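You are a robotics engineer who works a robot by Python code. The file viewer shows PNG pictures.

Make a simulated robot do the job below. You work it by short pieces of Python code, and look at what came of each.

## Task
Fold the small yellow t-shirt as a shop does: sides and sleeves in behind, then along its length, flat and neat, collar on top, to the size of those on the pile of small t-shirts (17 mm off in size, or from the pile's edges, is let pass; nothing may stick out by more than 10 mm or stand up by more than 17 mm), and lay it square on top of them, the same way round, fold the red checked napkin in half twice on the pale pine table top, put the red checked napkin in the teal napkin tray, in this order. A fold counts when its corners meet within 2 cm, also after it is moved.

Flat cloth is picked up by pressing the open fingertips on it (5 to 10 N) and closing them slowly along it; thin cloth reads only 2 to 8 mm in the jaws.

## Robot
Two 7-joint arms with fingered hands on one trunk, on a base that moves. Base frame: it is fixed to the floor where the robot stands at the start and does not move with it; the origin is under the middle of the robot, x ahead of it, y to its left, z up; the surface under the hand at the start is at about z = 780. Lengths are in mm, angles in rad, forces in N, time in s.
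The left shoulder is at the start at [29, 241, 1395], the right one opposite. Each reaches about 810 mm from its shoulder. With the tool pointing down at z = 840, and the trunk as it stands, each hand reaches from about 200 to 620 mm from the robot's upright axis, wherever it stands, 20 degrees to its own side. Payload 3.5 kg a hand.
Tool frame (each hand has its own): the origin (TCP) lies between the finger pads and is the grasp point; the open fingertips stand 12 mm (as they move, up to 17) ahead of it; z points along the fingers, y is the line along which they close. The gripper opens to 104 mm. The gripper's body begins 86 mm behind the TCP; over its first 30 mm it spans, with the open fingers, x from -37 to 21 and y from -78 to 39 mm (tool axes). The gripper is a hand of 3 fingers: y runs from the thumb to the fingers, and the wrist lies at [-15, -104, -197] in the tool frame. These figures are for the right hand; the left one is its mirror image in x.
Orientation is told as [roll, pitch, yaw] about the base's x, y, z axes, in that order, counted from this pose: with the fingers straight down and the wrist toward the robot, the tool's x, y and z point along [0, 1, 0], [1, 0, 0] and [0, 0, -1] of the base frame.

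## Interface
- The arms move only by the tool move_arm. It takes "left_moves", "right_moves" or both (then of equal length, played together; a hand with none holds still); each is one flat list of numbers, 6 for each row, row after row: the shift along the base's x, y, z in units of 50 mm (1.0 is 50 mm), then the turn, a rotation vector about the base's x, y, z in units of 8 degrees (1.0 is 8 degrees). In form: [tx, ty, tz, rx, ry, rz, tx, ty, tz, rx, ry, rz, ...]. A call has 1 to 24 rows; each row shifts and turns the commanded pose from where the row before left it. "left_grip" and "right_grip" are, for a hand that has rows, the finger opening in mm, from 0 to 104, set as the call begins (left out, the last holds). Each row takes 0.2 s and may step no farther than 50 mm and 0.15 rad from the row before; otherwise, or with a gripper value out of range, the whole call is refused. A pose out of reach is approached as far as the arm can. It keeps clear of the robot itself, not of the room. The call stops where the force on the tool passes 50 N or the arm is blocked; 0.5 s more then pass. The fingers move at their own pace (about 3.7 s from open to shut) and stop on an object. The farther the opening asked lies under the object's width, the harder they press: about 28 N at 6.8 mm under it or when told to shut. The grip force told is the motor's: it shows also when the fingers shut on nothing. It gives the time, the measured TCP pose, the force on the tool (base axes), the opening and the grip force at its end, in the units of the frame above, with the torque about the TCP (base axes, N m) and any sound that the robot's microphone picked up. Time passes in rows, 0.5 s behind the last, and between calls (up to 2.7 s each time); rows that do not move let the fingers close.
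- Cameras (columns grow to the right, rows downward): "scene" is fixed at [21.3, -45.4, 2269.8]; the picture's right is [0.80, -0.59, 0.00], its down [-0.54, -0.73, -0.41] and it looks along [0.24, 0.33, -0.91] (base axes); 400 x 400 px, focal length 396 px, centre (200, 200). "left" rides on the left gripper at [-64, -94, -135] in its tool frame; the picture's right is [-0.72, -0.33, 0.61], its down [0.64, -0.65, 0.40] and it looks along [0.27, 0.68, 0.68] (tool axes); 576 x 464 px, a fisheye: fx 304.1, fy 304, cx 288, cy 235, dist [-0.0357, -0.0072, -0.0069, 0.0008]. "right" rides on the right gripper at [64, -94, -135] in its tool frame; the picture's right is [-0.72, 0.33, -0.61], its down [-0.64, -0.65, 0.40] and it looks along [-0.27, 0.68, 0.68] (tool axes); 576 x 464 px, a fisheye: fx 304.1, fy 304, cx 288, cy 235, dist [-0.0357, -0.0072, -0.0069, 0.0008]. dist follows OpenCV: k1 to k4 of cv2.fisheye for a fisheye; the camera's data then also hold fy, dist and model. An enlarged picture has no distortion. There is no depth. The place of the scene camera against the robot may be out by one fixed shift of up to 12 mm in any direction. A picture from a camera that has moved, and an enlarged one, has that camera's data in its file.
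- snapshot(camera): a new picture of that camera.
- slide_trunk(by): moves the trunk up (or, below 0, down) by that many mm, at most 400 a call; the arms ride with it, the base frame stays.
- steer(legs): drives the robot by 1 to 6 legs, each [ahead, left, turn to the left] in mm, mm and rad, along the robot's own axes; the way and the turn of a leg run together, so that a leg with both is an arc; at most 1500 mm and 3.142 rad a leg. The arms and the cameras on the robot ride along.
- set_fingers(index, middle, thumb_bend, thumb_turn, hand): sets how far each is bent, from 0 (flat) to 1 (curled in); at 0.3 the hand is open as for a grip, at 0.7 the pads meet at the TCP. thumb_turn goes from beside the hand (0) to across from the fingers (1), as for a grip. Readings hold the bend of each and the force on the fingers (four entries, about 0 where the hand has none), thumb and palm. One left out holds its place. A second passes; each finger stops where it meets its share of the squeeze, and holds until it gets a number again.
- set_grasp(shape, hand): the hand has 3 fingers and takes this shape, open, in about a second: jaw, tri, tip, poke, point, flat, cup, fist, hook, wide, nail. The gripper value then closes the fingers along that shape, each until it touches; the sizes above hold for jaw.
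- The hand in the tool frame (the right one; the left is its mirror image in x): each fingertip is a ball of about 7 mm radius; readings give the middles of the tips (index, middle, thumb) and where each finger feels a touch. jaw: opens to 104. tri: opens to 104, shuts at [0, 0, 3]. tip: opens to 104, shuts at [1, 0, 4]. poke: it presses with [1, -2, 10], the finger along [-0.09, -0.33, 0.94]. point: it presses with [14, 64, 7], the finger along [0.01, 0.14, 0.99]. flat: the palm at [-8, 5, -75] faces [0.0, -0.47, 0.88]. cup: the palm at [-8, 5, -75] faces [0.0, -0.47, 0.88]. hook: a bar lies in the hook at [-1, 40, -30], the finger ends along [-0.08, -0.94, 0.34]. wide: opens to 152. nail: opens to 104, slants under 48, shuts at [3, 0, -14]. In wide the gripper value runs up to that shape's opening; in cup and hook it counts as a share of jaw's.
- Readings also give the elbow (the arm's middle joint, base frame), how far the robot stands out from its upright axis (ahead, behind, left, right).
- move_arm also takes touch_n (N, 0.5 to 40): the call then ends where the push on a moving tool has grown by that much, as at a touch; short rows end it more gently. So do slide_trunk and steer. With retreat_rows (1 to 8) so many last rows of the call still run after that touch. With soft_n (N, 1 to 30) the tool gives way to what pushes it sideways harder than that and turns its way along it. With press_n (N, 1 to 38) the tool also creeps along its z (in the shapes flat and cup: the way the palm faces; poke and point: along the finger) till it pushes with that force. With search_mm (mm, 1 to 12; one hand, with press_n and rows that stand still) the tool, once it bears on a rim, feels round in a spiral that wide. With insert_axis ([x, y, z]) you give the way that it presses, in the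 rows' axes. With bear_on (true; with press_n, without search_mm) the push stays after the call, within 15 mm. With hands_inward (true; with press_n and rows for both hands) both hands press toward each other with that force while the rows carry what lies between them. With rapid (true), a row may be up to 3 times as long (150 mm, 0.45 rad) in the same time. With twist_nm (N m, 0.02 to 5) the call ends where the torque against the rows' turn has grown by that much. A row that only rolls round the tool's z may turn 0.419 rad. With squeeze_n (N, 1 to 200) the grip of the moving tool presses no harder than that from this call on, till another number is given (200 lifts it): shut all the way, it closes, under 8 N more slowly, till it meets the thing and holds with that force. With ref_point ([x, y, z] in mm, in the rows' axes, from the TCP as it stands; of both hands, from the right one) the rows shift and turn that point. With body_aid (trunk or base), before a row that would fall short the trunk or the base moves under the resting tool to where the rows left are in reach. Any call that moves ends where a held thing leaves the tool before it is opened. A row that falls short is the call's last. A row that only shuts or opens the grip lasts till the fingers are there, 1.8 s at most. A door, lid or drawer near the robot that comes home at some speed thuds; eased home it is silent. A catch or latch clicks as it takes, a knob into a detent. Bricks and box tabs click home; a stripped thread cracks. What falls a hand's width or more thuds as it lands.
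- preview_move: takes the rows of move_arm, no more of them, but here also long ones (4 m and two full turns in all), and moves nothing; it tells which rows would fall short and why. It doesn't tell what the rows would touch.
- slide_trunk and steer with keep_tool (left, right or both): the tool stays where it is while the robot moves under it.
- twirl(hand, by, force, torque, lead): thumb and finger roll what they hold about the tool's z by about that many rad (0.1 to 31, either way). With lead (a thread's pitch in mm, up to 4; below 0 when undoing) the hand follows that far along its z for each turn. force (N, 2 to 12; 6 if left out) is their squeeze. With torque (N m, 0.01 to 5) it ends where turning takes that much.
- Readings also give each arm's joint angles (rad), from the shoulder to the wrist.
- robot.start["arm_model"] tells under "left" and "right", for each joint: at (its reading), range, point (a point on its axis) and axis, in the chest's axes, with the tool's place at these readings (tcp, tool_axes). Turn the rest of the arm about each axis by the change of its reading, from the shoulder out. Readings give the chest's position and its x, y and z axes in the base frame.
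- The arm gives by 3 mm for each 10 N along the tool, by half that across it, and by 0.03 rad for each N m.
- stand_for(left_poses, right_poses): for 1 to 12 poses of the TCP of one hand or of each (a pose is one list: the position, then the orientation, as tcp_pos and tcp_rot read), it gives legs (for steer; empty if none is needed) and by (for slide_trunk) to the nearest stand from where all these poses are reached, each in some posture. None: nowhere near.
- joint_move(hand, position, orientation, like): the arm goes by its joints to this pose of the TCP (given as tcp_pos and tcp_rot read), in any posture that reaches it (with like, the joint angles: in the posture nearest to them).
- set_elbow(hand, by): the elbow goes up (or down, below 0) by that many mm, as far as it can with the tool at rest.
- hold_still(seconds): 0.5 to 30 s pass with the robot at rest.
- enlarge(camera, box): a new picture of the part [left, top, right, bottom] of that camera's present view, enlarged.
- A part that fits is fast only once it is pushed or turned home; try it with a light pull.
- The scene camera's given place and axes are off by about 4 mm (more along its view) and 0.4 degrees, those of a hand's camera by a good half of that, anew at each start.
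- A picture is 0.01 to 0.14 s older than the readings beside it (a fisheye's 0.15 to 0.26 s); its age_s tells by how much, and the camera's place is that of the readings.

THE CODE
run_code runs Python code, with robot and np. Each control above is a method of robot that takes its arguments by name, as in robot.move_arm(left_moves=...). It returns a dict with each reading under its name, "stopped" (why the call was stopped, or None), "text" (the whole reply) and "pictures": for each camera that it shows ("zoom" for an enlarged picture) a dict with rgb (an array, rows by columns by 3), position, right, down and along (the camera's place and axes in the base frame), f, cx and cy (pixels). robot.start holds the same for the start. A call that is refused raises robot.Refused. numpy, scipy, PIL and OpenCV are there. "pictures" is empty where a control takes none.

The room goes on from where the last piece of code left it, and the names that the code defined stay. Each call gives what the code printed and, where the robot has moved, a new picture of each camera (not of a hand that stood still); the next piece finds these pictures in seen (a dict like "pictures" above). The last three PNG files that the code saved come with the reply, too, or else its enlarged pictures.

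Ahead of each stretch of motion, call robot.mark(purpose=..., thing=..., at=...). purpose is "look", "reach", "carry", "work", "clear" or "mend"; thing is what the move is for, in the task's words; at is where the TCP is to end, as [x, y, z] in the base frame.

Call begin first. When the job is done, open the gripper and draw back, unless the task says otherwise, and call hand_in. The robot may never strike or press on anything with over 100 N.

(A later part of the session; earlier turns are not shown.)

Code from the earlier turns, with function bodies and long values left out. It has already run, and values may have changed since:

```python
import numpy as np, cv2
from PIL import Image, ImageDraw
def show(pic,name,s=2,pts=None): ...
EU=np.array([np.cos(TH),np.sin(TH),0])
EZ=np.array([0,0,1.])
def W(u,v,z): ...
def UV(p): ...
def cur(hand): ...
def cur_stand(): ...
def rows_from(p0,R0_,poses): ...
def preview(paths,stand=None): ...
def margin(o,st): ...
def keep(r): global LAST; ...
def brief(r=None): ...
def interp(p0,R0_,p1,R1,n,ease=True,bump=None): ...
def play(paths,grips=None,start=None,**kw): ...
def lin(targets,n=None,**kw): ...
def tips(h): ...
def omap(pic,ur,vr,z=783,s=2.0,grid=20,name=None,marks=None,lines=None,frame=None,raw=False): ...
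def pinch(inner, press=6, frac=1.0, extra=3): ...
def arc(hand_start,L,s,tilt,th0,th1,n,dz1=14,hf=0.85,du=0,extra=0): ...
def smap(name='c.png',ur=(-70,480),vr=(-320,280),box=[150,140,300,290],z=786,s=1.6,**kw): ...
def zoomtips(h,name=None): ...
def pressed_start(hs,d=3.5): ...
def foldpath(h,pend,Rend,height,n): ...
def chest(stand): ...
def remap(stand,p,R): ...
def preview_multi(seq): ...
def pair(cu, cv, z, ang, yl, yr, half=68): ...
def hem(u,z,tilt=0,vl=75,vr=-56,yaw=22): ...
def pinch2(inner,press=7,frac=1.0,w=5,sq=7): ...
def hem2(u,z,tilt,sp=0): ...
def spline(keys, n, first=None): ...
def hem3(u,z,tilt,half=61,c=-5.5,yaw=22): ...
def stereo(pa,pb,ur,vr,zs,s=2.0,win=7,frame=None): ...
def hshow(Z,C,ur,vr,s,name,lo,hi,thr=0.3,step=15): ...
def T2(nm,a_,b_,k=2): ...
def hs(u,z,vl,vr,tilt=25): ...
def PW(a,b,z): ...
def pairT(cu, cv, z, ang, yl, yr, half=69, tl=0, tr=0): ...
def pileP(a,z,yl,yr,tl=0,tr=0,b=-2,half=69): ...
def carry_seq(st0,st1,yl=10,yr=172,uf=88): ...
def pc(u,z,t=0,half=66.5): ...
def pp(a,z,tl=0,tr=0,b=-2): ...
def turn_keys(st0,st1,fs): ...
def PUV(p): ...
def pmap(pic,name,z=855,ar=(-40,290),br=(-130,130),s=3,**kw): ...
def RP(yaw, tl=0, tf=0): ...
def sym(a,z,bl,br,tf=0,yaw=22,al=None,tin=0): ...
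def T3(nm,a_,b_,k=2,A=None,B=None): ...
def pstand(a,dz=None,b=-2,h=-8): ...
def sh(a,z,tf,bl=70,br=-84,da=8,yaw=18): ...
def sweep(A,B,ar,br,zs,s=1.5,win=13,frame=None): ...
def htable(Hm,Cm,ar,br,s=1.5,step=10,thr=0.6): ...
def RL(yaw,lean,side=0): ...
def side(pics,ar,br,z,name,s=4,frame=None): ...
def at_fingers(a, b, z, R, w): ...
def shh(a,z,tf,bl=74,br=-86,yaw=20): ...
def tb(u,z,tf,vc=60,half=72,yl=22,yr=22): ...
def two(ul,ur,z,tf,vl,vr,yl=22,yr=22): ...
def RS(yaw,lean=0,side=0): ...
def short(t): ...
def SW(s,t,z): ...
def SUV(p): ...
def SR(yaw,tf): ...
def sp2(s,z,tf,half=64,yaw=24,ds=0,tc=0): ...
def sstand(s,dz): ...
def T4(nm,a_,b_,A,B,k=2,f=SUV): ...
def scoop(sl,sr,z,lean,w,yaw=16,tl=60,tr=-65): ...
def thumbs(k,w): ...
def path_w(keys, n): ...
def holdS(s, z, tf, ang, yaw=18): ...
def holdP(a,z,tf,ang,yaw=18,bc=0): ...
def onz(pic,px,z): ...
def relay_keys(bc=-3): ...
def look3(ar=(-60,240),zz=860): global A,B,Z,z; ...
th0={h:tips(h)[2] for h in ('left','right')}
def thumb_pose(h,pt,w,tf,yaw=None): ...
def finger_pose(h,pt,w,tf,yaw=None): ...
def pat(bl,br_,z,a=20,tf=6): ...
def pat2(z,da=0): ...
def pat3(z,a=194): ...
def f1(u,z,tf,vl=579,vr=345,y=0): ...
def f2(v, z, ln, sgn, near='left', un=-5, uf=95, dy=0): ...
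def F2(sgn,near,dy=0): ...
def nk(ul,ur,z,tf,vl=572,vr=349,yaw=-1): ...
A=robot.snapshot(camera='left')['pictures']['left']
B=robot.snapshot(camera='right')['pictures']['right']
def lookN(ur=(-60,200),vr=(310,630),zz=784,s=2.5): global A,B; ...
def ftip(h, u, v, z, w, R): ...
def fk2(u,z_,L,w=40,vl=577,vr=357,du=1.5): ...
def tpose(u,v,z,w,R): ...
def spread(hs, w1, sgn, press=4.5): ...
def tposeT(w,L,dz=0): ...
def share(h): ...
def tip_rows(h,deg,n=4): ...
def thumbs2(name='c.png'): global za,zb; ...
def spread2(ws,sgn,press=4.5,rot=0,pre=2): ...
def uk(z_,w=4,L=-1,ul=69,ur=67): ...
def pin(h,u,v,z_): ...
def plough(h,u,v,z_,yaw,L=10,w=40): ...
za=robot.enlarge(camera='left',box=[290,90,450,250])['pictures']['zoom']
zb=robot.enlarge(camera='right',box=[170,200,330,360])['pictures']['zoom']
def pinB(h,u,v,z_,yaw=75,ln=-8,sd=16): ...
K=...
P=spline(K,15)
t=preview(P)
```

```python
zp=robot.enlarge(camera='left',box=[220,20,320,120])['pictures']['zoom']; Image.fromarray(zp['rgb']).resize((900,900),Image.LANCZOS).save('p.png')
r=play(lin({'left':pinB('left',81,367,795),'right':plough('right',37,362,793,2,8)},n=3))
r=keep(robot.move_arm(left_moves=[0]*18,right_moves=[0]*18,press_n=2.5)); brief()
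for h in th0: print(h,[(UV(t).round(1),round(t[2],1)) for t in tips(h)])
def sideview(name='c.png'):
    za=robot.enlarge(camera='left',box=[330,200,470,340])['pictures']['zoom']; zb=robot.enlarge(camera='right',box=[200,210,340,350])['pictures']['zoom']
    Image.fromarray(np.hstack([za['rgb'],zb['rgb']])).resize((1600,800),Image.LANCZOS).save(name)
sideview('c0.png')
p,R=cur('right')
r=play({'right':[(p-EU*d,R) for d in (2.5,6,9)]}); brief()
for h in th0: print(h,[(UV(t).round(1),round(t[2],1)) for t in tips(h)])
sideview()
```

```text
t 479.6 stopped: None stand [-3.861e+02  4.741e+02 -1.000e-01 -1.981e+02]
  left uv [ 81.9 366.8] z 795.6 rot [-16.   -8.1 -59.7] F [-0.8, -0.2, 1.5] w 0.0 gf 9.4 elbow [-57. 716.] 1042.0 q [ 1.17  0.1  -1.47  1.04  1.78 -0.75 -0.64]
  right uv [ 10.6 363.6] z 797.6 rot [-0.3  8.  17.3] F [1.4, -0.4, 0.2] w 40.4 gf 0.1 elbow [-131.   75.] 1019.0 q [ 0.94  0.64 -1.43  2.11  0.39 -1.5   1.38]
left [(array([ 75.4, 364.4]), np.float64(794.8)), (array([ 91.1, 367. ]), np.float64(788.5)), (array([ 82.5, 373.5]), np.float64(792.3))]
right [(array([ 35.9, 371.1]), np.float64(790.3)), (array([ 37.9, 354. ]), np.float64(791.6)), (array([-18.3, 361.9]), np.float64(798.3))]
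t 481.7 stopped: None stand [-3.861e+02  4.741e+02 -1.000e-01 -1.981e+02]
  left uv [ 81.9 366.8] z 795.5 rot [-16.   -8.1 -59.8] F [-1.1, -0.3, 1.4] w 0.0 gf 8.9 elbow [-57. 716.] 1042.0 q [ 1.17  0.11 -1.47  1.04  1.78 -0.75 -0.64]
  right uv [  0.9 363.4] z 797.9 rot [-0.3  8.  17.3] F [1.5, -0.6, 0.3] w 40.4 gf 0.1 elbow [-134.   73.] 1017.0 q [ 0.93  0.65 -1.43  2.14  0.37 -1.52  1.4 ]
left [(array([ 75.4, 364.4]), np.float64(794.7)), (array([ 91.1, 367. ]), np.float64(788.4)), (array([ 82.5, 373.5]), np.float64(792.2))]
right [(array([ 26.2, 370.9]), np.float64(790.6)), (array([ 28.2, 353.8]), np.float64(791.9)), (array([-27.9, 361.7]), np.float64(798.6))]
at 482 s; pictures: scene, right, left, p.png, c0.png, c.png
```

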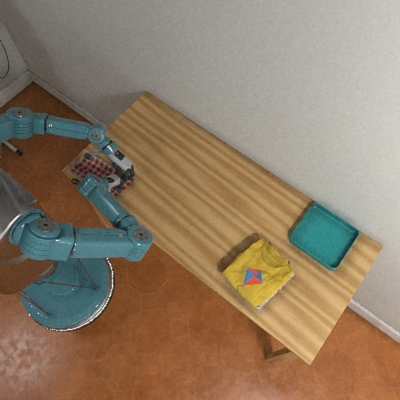

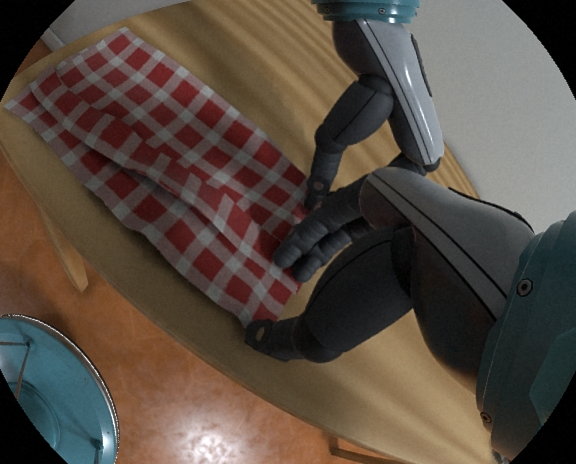

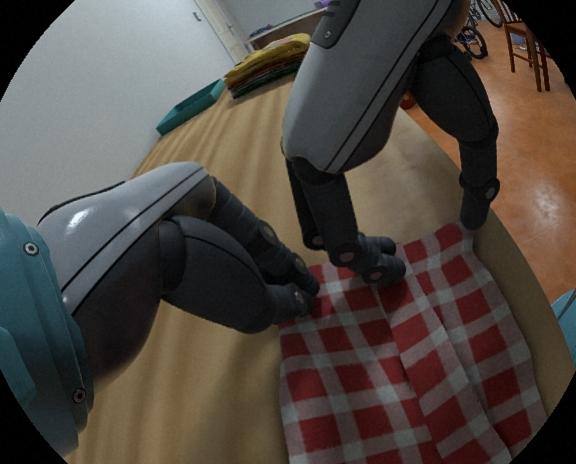

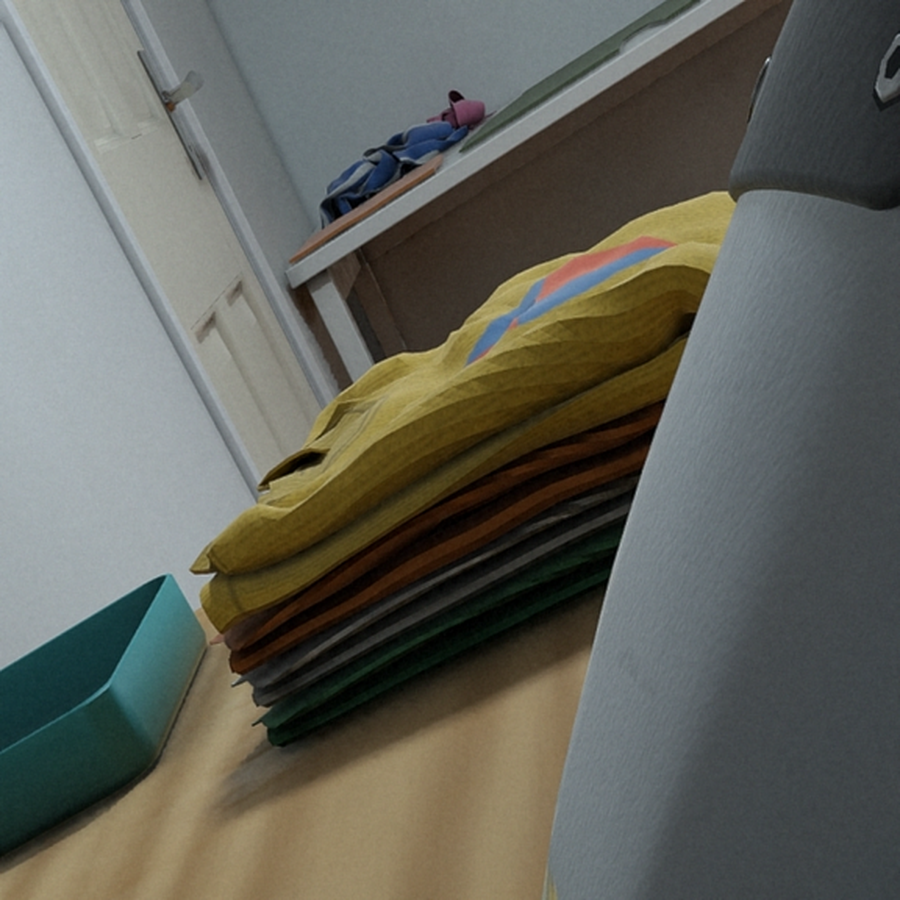

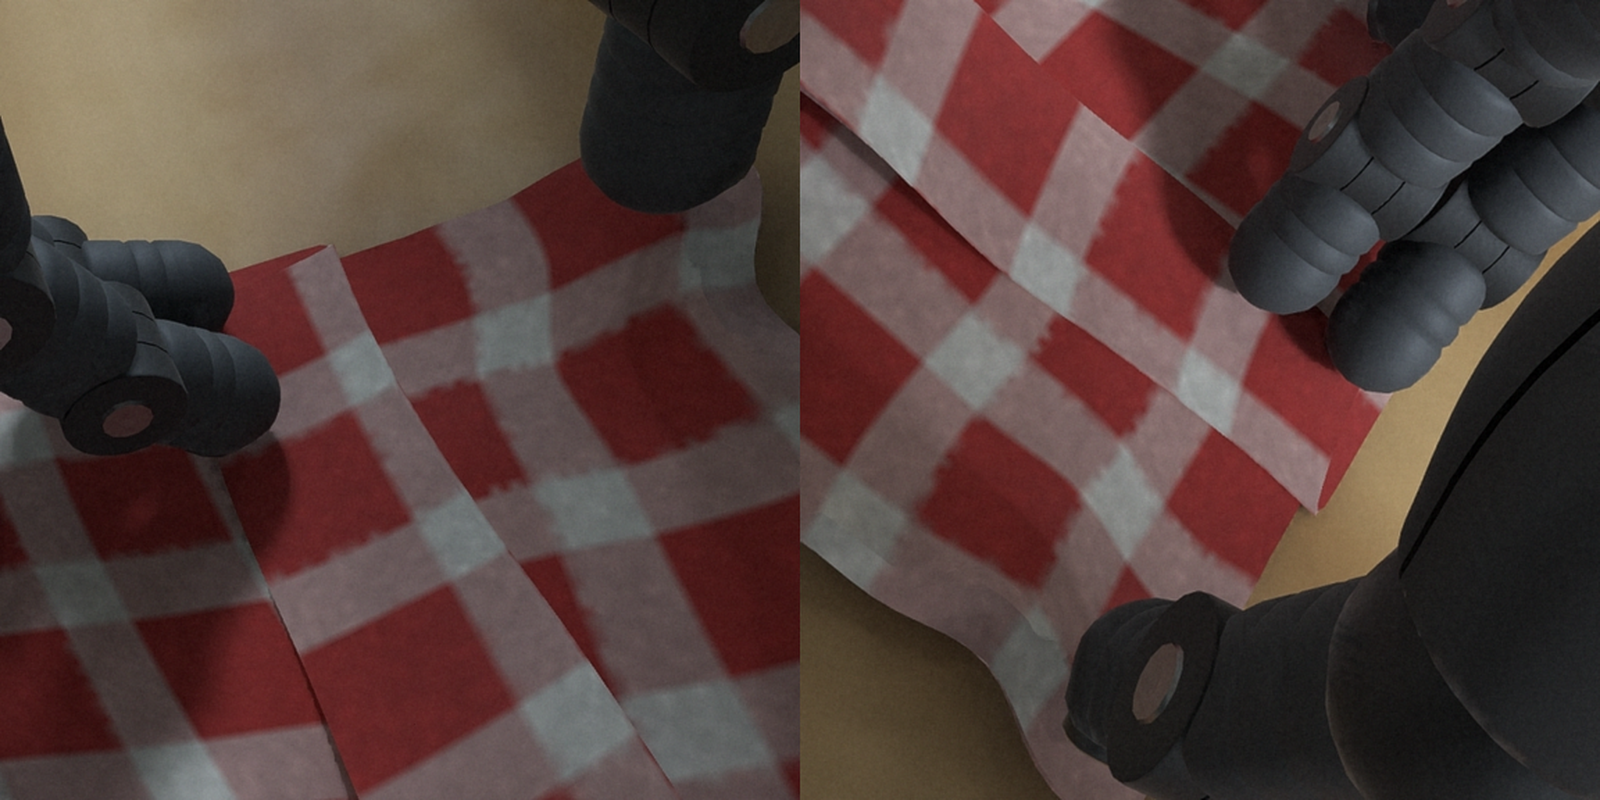

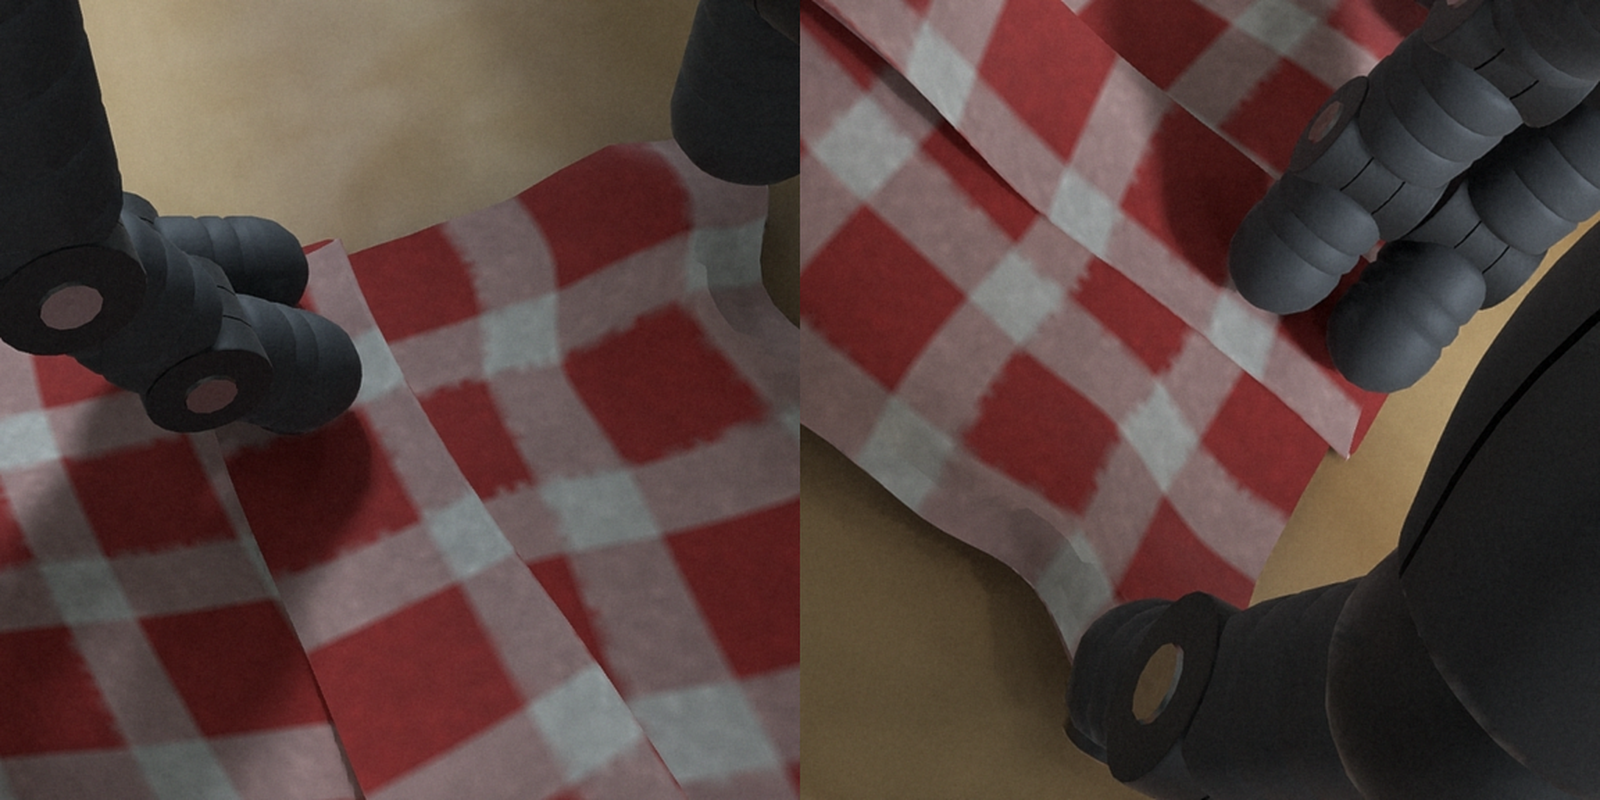

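```python
p,R=cur('right')
r=play({'right':[(p+EZ*3+EU*4,R),(p+EZ*3+EU*14,R),(p+EU*19-EZ*1.3,R)],'left':[(cur('left')[0]-EZ*d,cur('left')[1]) for d in (0.4,0.8,1.2)]})
r=keep(robot.move_arm(right_moves=[0]*30,press_n=2.5)); brief()
print([(UV(t).round(1),round(t[2],1)) for t in tips('right')])
p,R=cur('right')
r=keep(robot.move_arm(right_moves=rows_from(p,R,[(p-EU*d,R) for d in (2,5,8,11,14)]),press_n=2.5)); brief()
print([(UV(t).round(1),round(t[2],1)) for t in tips('right')])
sideview()
```

```text
t 486.4 stopped: None stand [-3.861e+02  4.741e+02 -1.000e-01 -1.981e+02]
  left uv [ 84.2 368.7] z 795.5 rot [-16.1  -8.2 -59.4] F [5.0, 4.1, 1.5] w 0.0 gf 8.9 elbow [-57. 717.] 1042.0 q [ 1.17  0.11 -1.47  1.03  1.79 -0.75 -0.65]
  right uv [ 18.2 362.3] z 796.5 rot [-0.1  7.8 16.7] F [-5.8, -5.6, 3.4] w 39.8 gf 0.1 elbow [-131.   75.] 1019.0 q [ 0.94  0.64 -1.41  2.09  0.39 -1.49  1.38]
[(array([ 43.6, 369.5]), np.float64(789.4)), (array([ 43.5, 351.8]), np.float64(788.3)), (array([-10.7, 360.9]), np.float64(797.1))]
t 488.1 stopped: None stand [-3.861e+02  4.741e+02 -1.000e-01 -1.981e+02]
  left uv [ 81.8 367.3] z 795.3 rot [-15.9  -8.2 -59.7] F [0.1, 0.0, 2.8] w 0.0 gf 8.9 elbow [-57. 717.] 1041.0 q [ 1.17  0.11 -1.47  1.04  1.78 -0.75 -0.64]
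  right uv [  7.3 363.7] z 798.3 rot [-0.1  7.8 17.1] F [2.2, 0.4, 1.7] w 41.8 gf 0.0 elbow [-133.   74.] 1017.0 q [ 0.93  0.64 -1.42  2.12  0.38 -1.51  1.39]
[(array([ 32.6, 371. ]), np.float64(791.2)), (array([ 36.1, 355.1]), np.float64(789.0)), (array([-21.6, 362.1]), np.float64(798.9))]
at 488 s; pictures: scene, right, c.png
```

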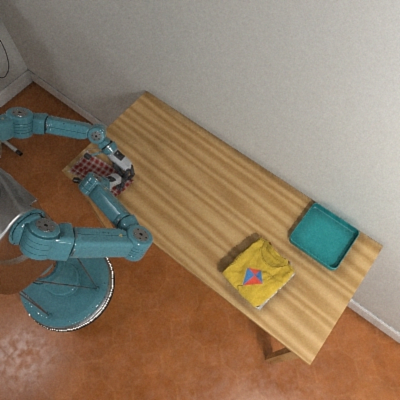

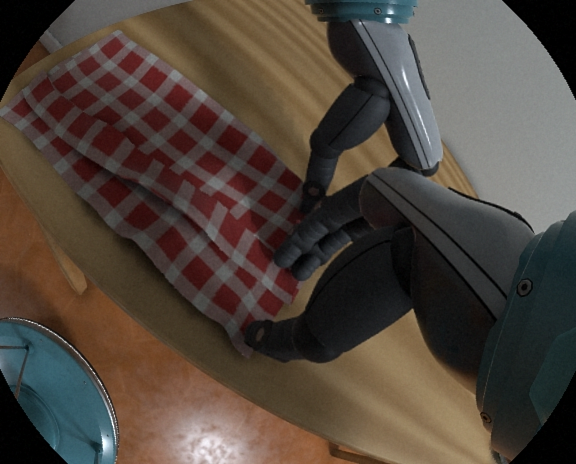

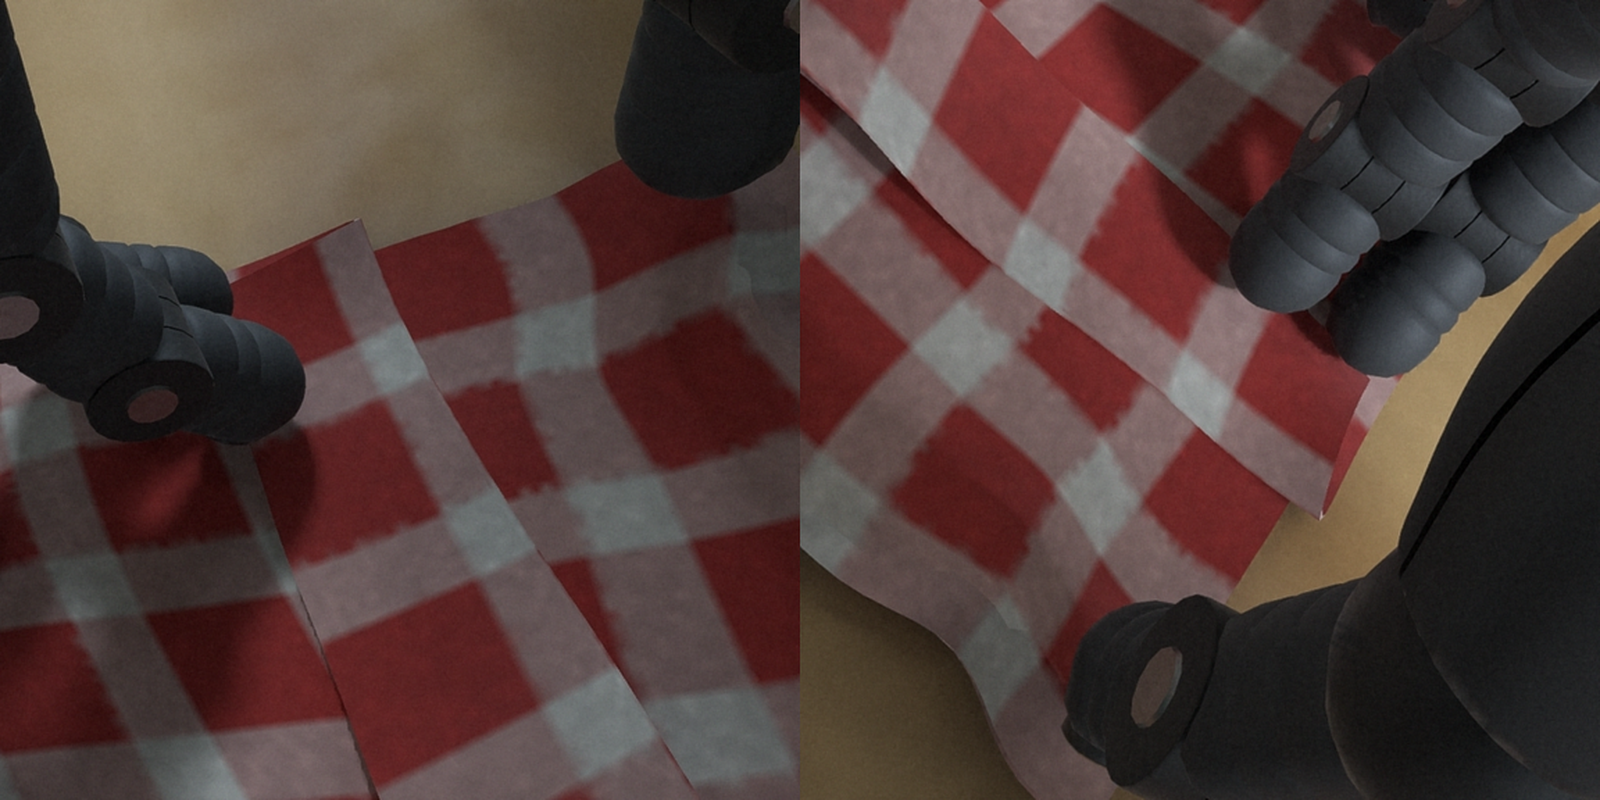

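```python
p,R=cur('right')
r=keep(robot.move_arm(right_moves=rows_from(p,R,[(p-EU*d,R) for d in (1.5,4,7,10)]),press_n=2.5)); brief()
print([(UV(t).round(1),round(t[2],1)) for t in tips('right')],[(UV(t).round(1),round(t[2],1)) for t in tips('left')])
sideview()
```

```text
t 491.7 stopped: None stand [-3.861e+02  4.741e+02 -1.000e-01 -1.981e+02]
  left uv [ 81.4 367. ] z 795.3 rot [-16.   -8.1 -59.8] F [-0.5, 0.1, 2.6] w 0.0 gf 8.8 elbow [-57. 717.] 1041.0 q [ 1.17  0.11 -1.47  1.04  1.78 -0.75 -0.64]
  right uv [ -3.5 363.1] z 797.2 rot [-0.2  8.  17.1] F [1.9, 0.6, 0.9] w 40.8 gf 0.0 elbow [-138.   72.] 1014.0 q [ 0.91  0.65 -1.42  2.15  0.36 -1.53  1.4 ]
[(array([ 21.8, 370.4]), np.float64(789.9)), (array([ 22.7, 353.1]), np.float64(789.7)), (array([-32.4, 361.5]), np.float64(797.9))] [(array([ 75.1, 365.8]), np.float64(794.7)), (array([ 90.2, 368.2]), np.float64(788.0)), (array([ 82. , 373.7]), np.float64(792.0))]
at 492 s; pictures: scene, right, c.png
```

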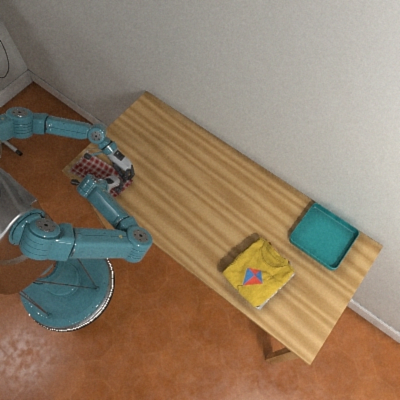

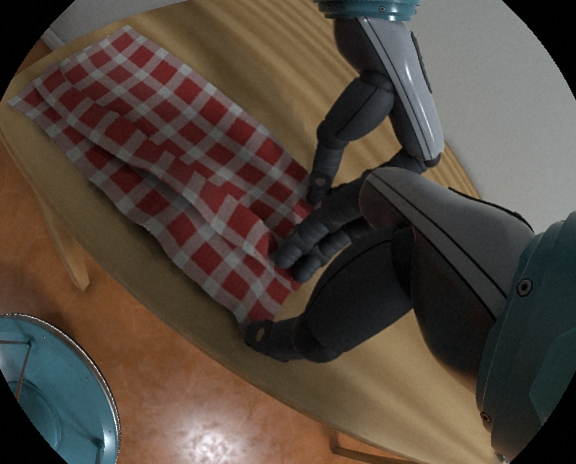

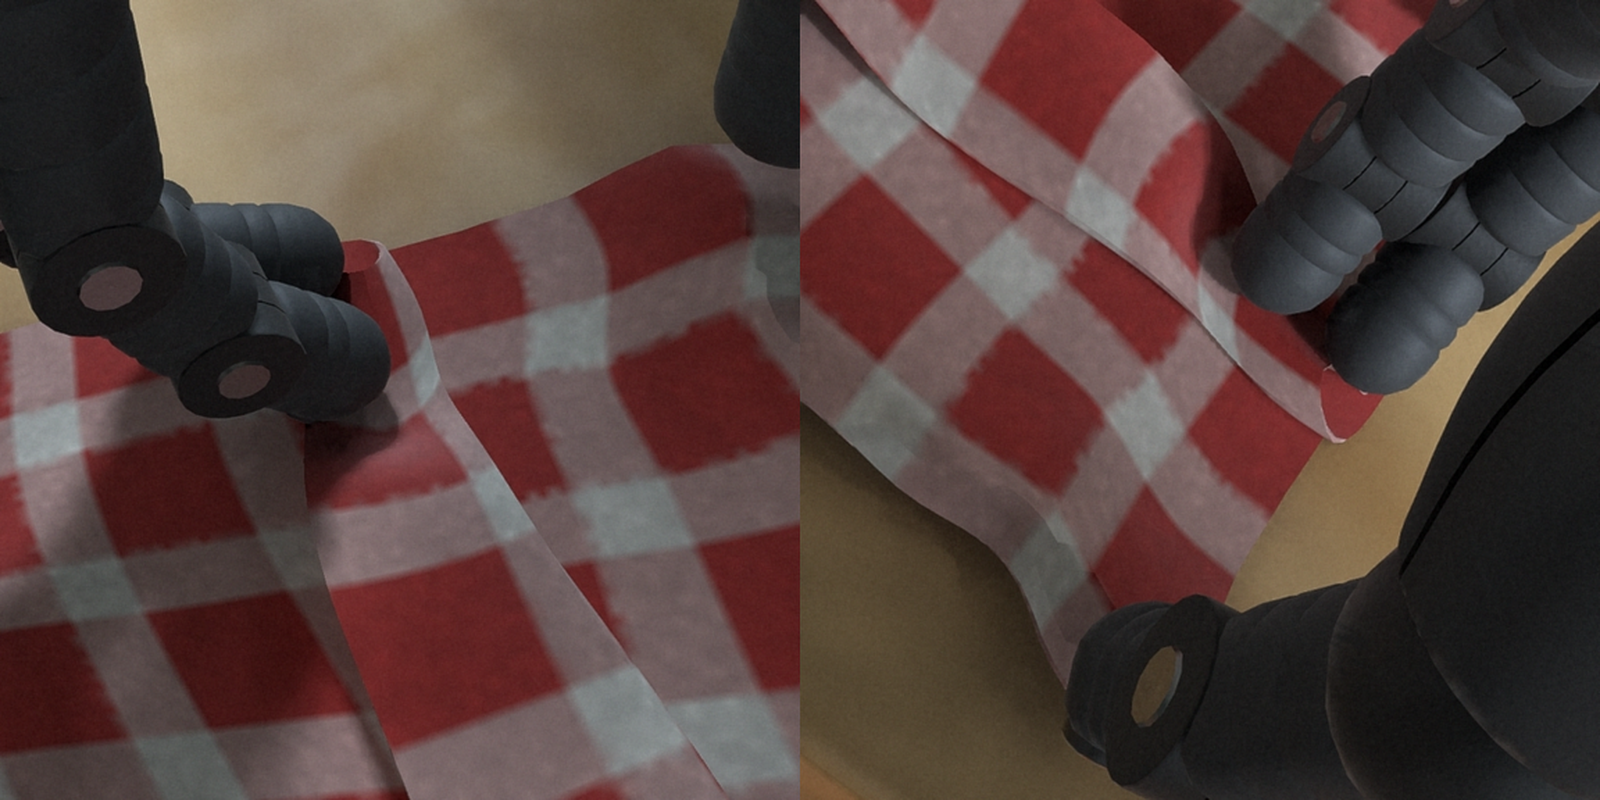

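```python
import inspect
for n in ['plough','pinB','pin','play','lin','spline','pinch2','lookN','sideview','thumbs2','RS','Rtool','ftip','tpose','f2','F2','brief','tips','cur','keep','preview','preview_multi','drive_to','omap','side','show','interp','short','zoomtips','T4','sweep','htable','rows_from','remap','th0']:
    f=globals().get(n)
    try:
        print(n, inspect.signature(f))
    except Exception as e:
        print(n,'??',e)
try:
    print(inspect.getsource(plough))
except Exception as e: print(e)
print(cur_stand())
for h in ['left','right']:
    print(h, [np.round(np.r_[UV(t)[:2],t[2]],1) if True else t for t in tips(h)])
```

```text
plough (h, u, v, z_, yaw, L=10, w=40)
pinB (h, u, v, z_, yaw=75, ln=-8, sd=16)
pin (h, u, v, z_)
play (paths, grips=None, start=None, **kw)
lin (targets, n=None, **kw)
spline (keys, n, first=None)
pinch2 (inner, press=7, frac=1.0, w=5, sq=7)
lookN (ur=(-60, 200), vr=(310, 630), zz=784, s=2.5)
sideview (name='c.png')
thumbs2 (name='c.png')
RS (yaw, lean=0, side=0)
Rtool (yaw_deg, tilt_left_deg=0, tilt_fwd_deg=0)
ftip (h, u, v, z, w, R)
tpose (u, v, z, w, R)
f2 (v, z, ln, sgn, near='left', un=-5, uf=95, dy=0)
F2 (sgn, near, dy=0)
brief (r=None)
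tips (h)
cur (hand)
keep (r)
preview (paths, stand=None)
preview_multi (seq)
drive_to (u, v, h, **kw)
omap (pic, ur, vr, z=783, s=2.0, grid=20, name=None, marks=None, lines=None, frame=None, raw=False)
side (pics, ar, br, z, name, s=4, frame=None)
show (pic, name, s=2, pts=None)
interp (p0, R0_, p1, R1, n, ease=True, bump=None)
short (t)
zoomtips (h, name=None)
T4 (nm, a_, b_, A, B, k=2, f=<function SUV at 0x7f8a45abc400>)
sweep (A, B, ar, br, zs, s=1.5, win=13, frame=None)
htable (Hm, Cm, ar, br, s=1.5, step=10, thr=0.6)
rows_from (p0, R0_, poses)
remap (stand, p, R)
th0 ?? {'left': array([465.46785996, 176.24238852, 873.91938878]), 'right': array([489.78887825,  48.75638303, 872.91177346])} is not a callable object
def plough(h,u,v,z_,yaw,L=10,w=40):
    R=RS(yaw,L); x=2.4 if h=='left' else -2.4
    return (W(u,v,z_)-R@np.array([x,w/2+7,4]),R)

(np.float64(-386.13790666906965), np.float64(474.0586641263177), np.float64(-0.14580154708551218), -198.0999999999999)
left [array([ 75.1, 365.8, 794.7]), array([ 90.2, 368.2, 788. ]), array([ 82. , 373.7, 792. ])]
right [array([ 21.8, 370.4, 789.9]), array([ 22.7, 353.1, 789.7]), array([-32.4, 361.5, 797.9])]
at 492 s; pictures: none, as the robot has not moved
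```

```python
sideview()
lookN()
```

```text
at 495 s; pictures: c.png, s.png
```

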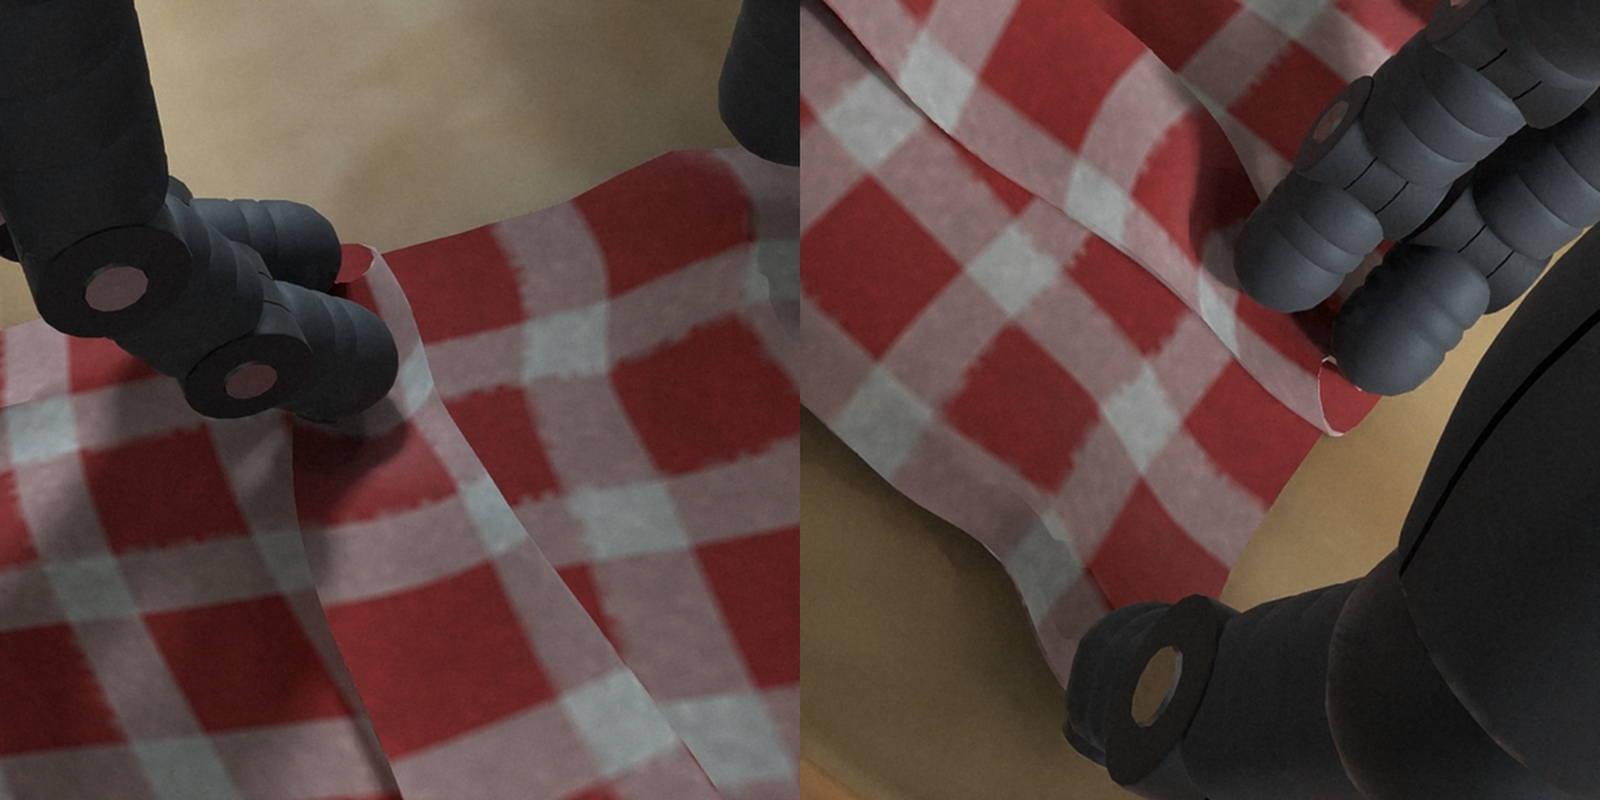

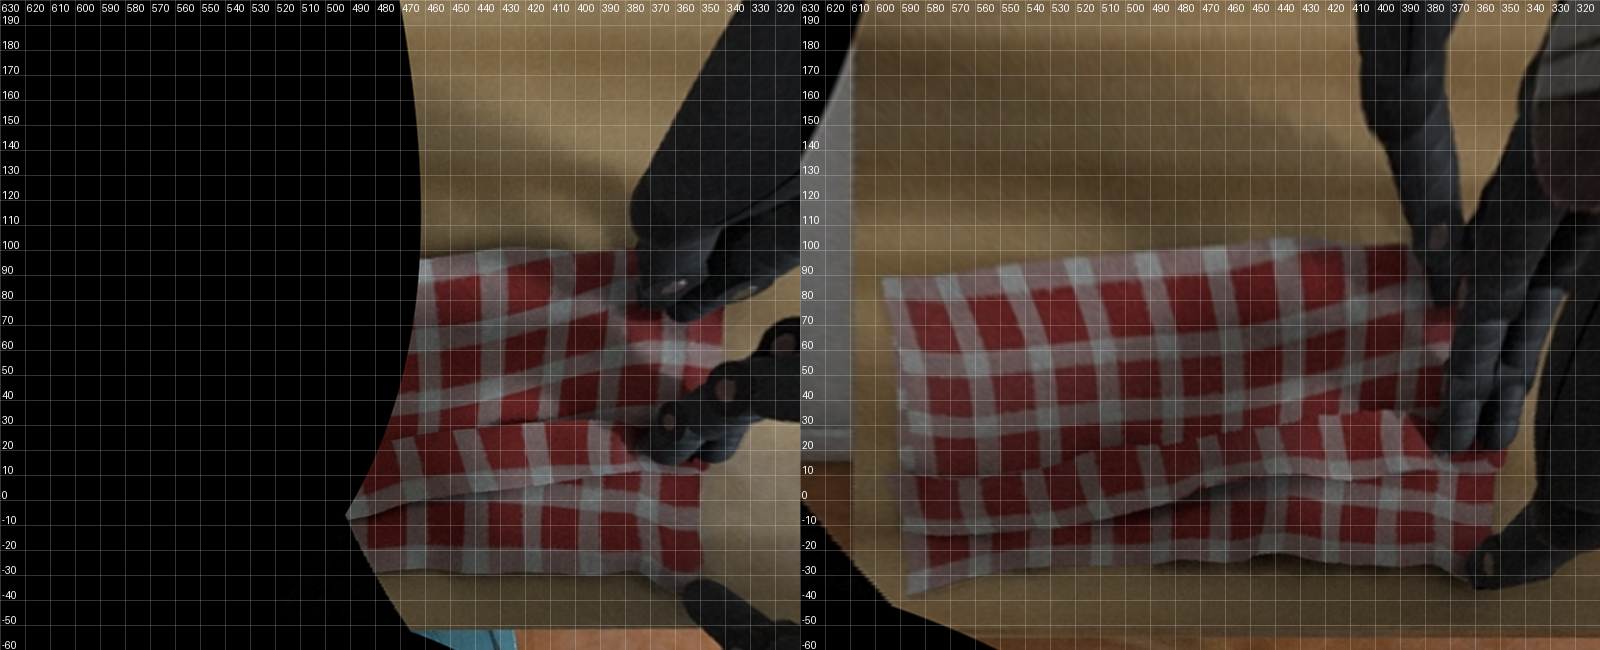

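```python
robot.mark(purpose='mend',thing='red checked napkin',at=[float(x) for x in cur('right')[0]-14*EU])
p,R=cur('right')
r=play({'right':interp(p,R,p-14*EU,R,5,ease=False)})
brief()
for h in ['left','right']:
    print(h, [np.round(np.r_[UV(t)[:2],t[2]],1) for t in tips(h)])
sideview(); lookN()
```

```text
t 496.9 stopped: None stand [-3.861e+02  4.741e+02 -1.000e-01 -1.981e+02]
  left uv [ 81.4 367. ] z 795.3 rot [-16.   -8.1 -59.8] F [-0.6, -0.2, 2.3] w 0.0 gf 9.1 elbow [-57. 717.] 1042.0 q [ 1.17  0.11 -1.47  1.04  1.78 -0.75 -0.64]
  right uv [-17.4 363.2] z 797.2 rot [-0.2  8.  17.1] F [3.0, -0.3, 2.4] w 39.6 gf 0.0 elbow [-142.   71.] 1011.0 q [ 0.89  0.66 -1.44  2.2   0.33 -1.56  1.42]
left [array([ 75.1, 365.8, 794.7]), array([ 90.2, 368.2, 788. ]), array([ 82. , 373.7, 792. ])]
right [array([  7.2, 370.1, 790.3]), array([  8.9, 353.3, 789.7]), array([-46.2, 361.6, 797.9])]
at 498 s; pictures: scene, right, c.png, s.png
```

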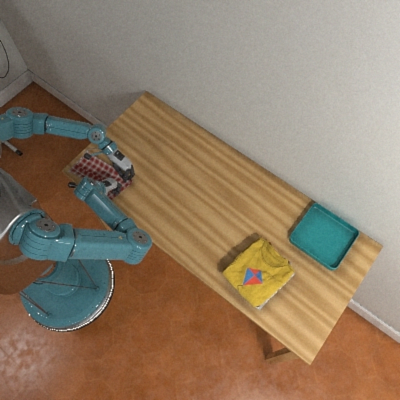

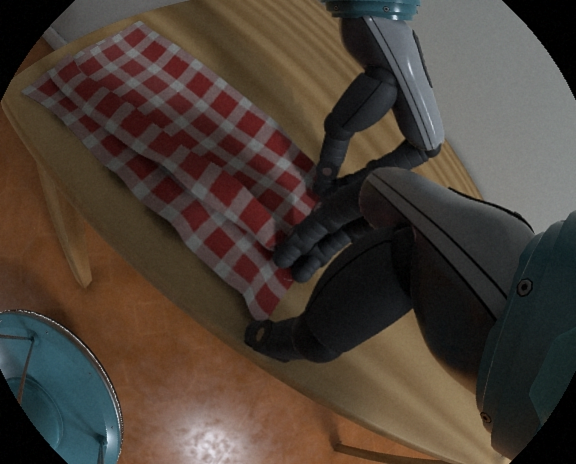

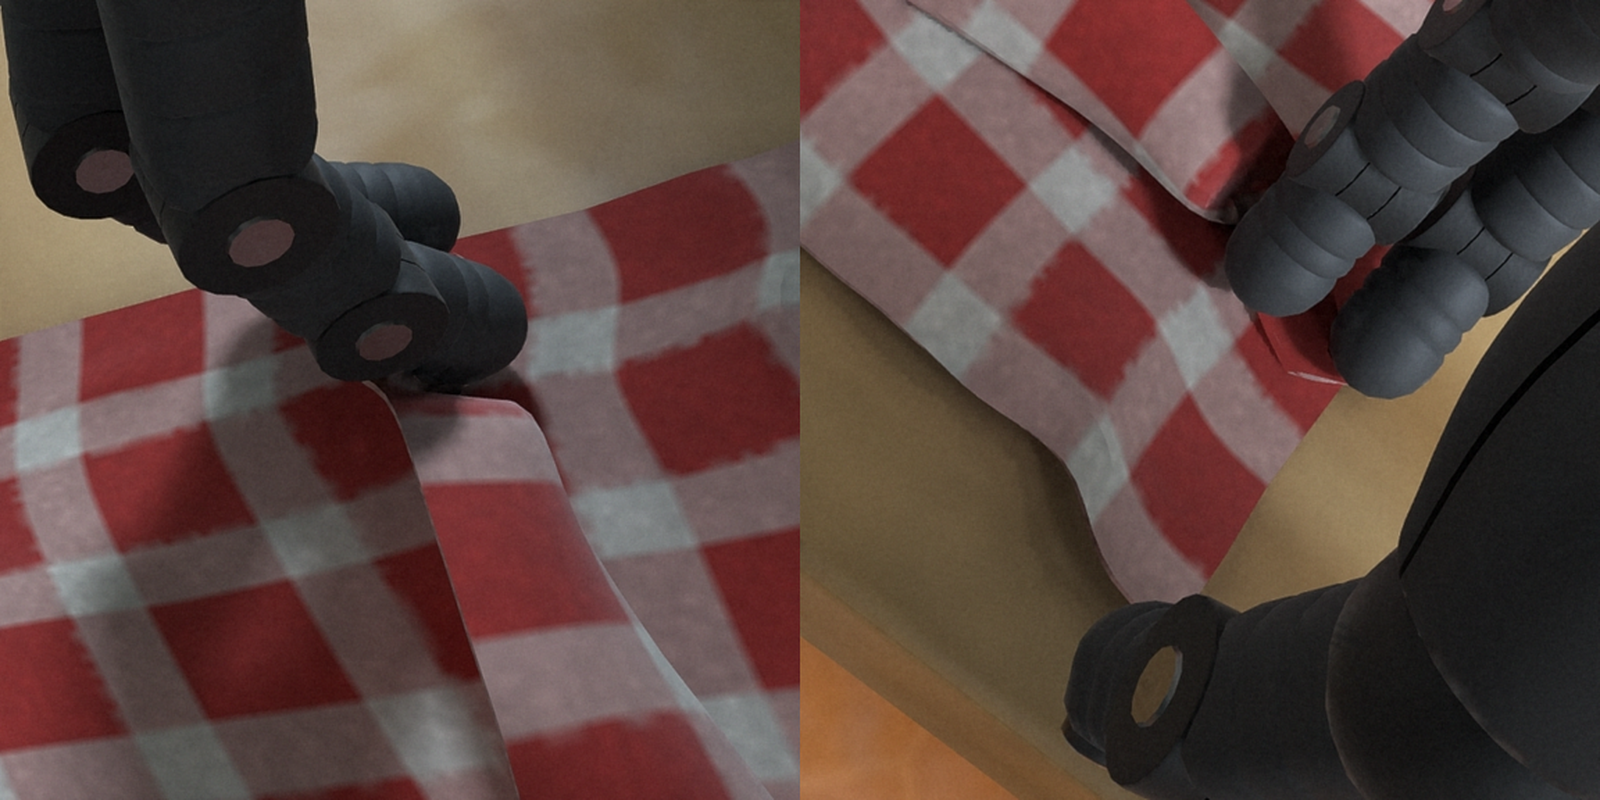

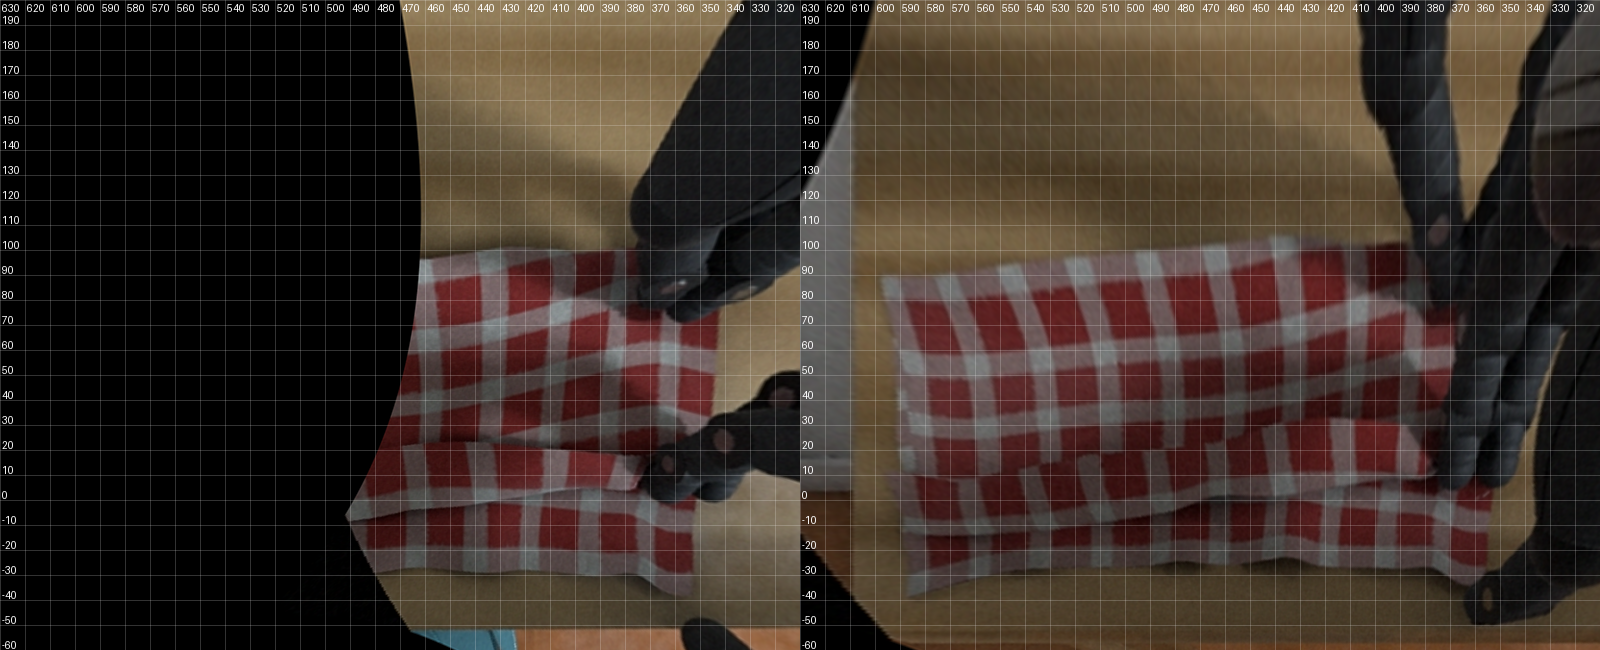

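```python
p,R=cur('right')
r=play({'right':interp(p,R,p-12*EU,R,4,ease=False)})
brief()
for h in ['left','right']:
    print(h, [np.round(np.r_[UV(t)[:2],t[2]],1) for t in tips(h)])
sideview(); lookN()
```

```text
t 501.6 stopped: None stand [-3.861e+02  4.741e+02 -1.000e-01 -1.981e+02]
  left uv [ 81.3 367. ] z 795.3 rot [-16.   -8.1 -59.8] F [-0.3, -0.1, 2.4] w 0.0 gf 9.0 elbow [-57. 717.] 1041.0 q [ 1.17  0.11 -1.47  1.04  1.78 -0.75 -0.64]
  right uv [-29.9 362.9] z 796.9 rot [-0.2  8.  17.1] F [2.5, 0.1, 1.3] w 40.4 gf 0.0 elbow [-147.   69.] 1008.0 q [ 0.87  0.66 -1.44  2.23  0.31 -1.58  1.44]
left [array([ 75. , 365.8, 794.7]), array([ 90.1, 368.2, 788. ]), array([ 81.9, 373.7, 792. ])]
right [array([ -5.3, 369.9, 790. ]), array([ -3.6, 353. , 789.4]), array([-58.7, 361.3, 797.6])]
at 503 s; pictures: scene, right, c.png, s.png
```

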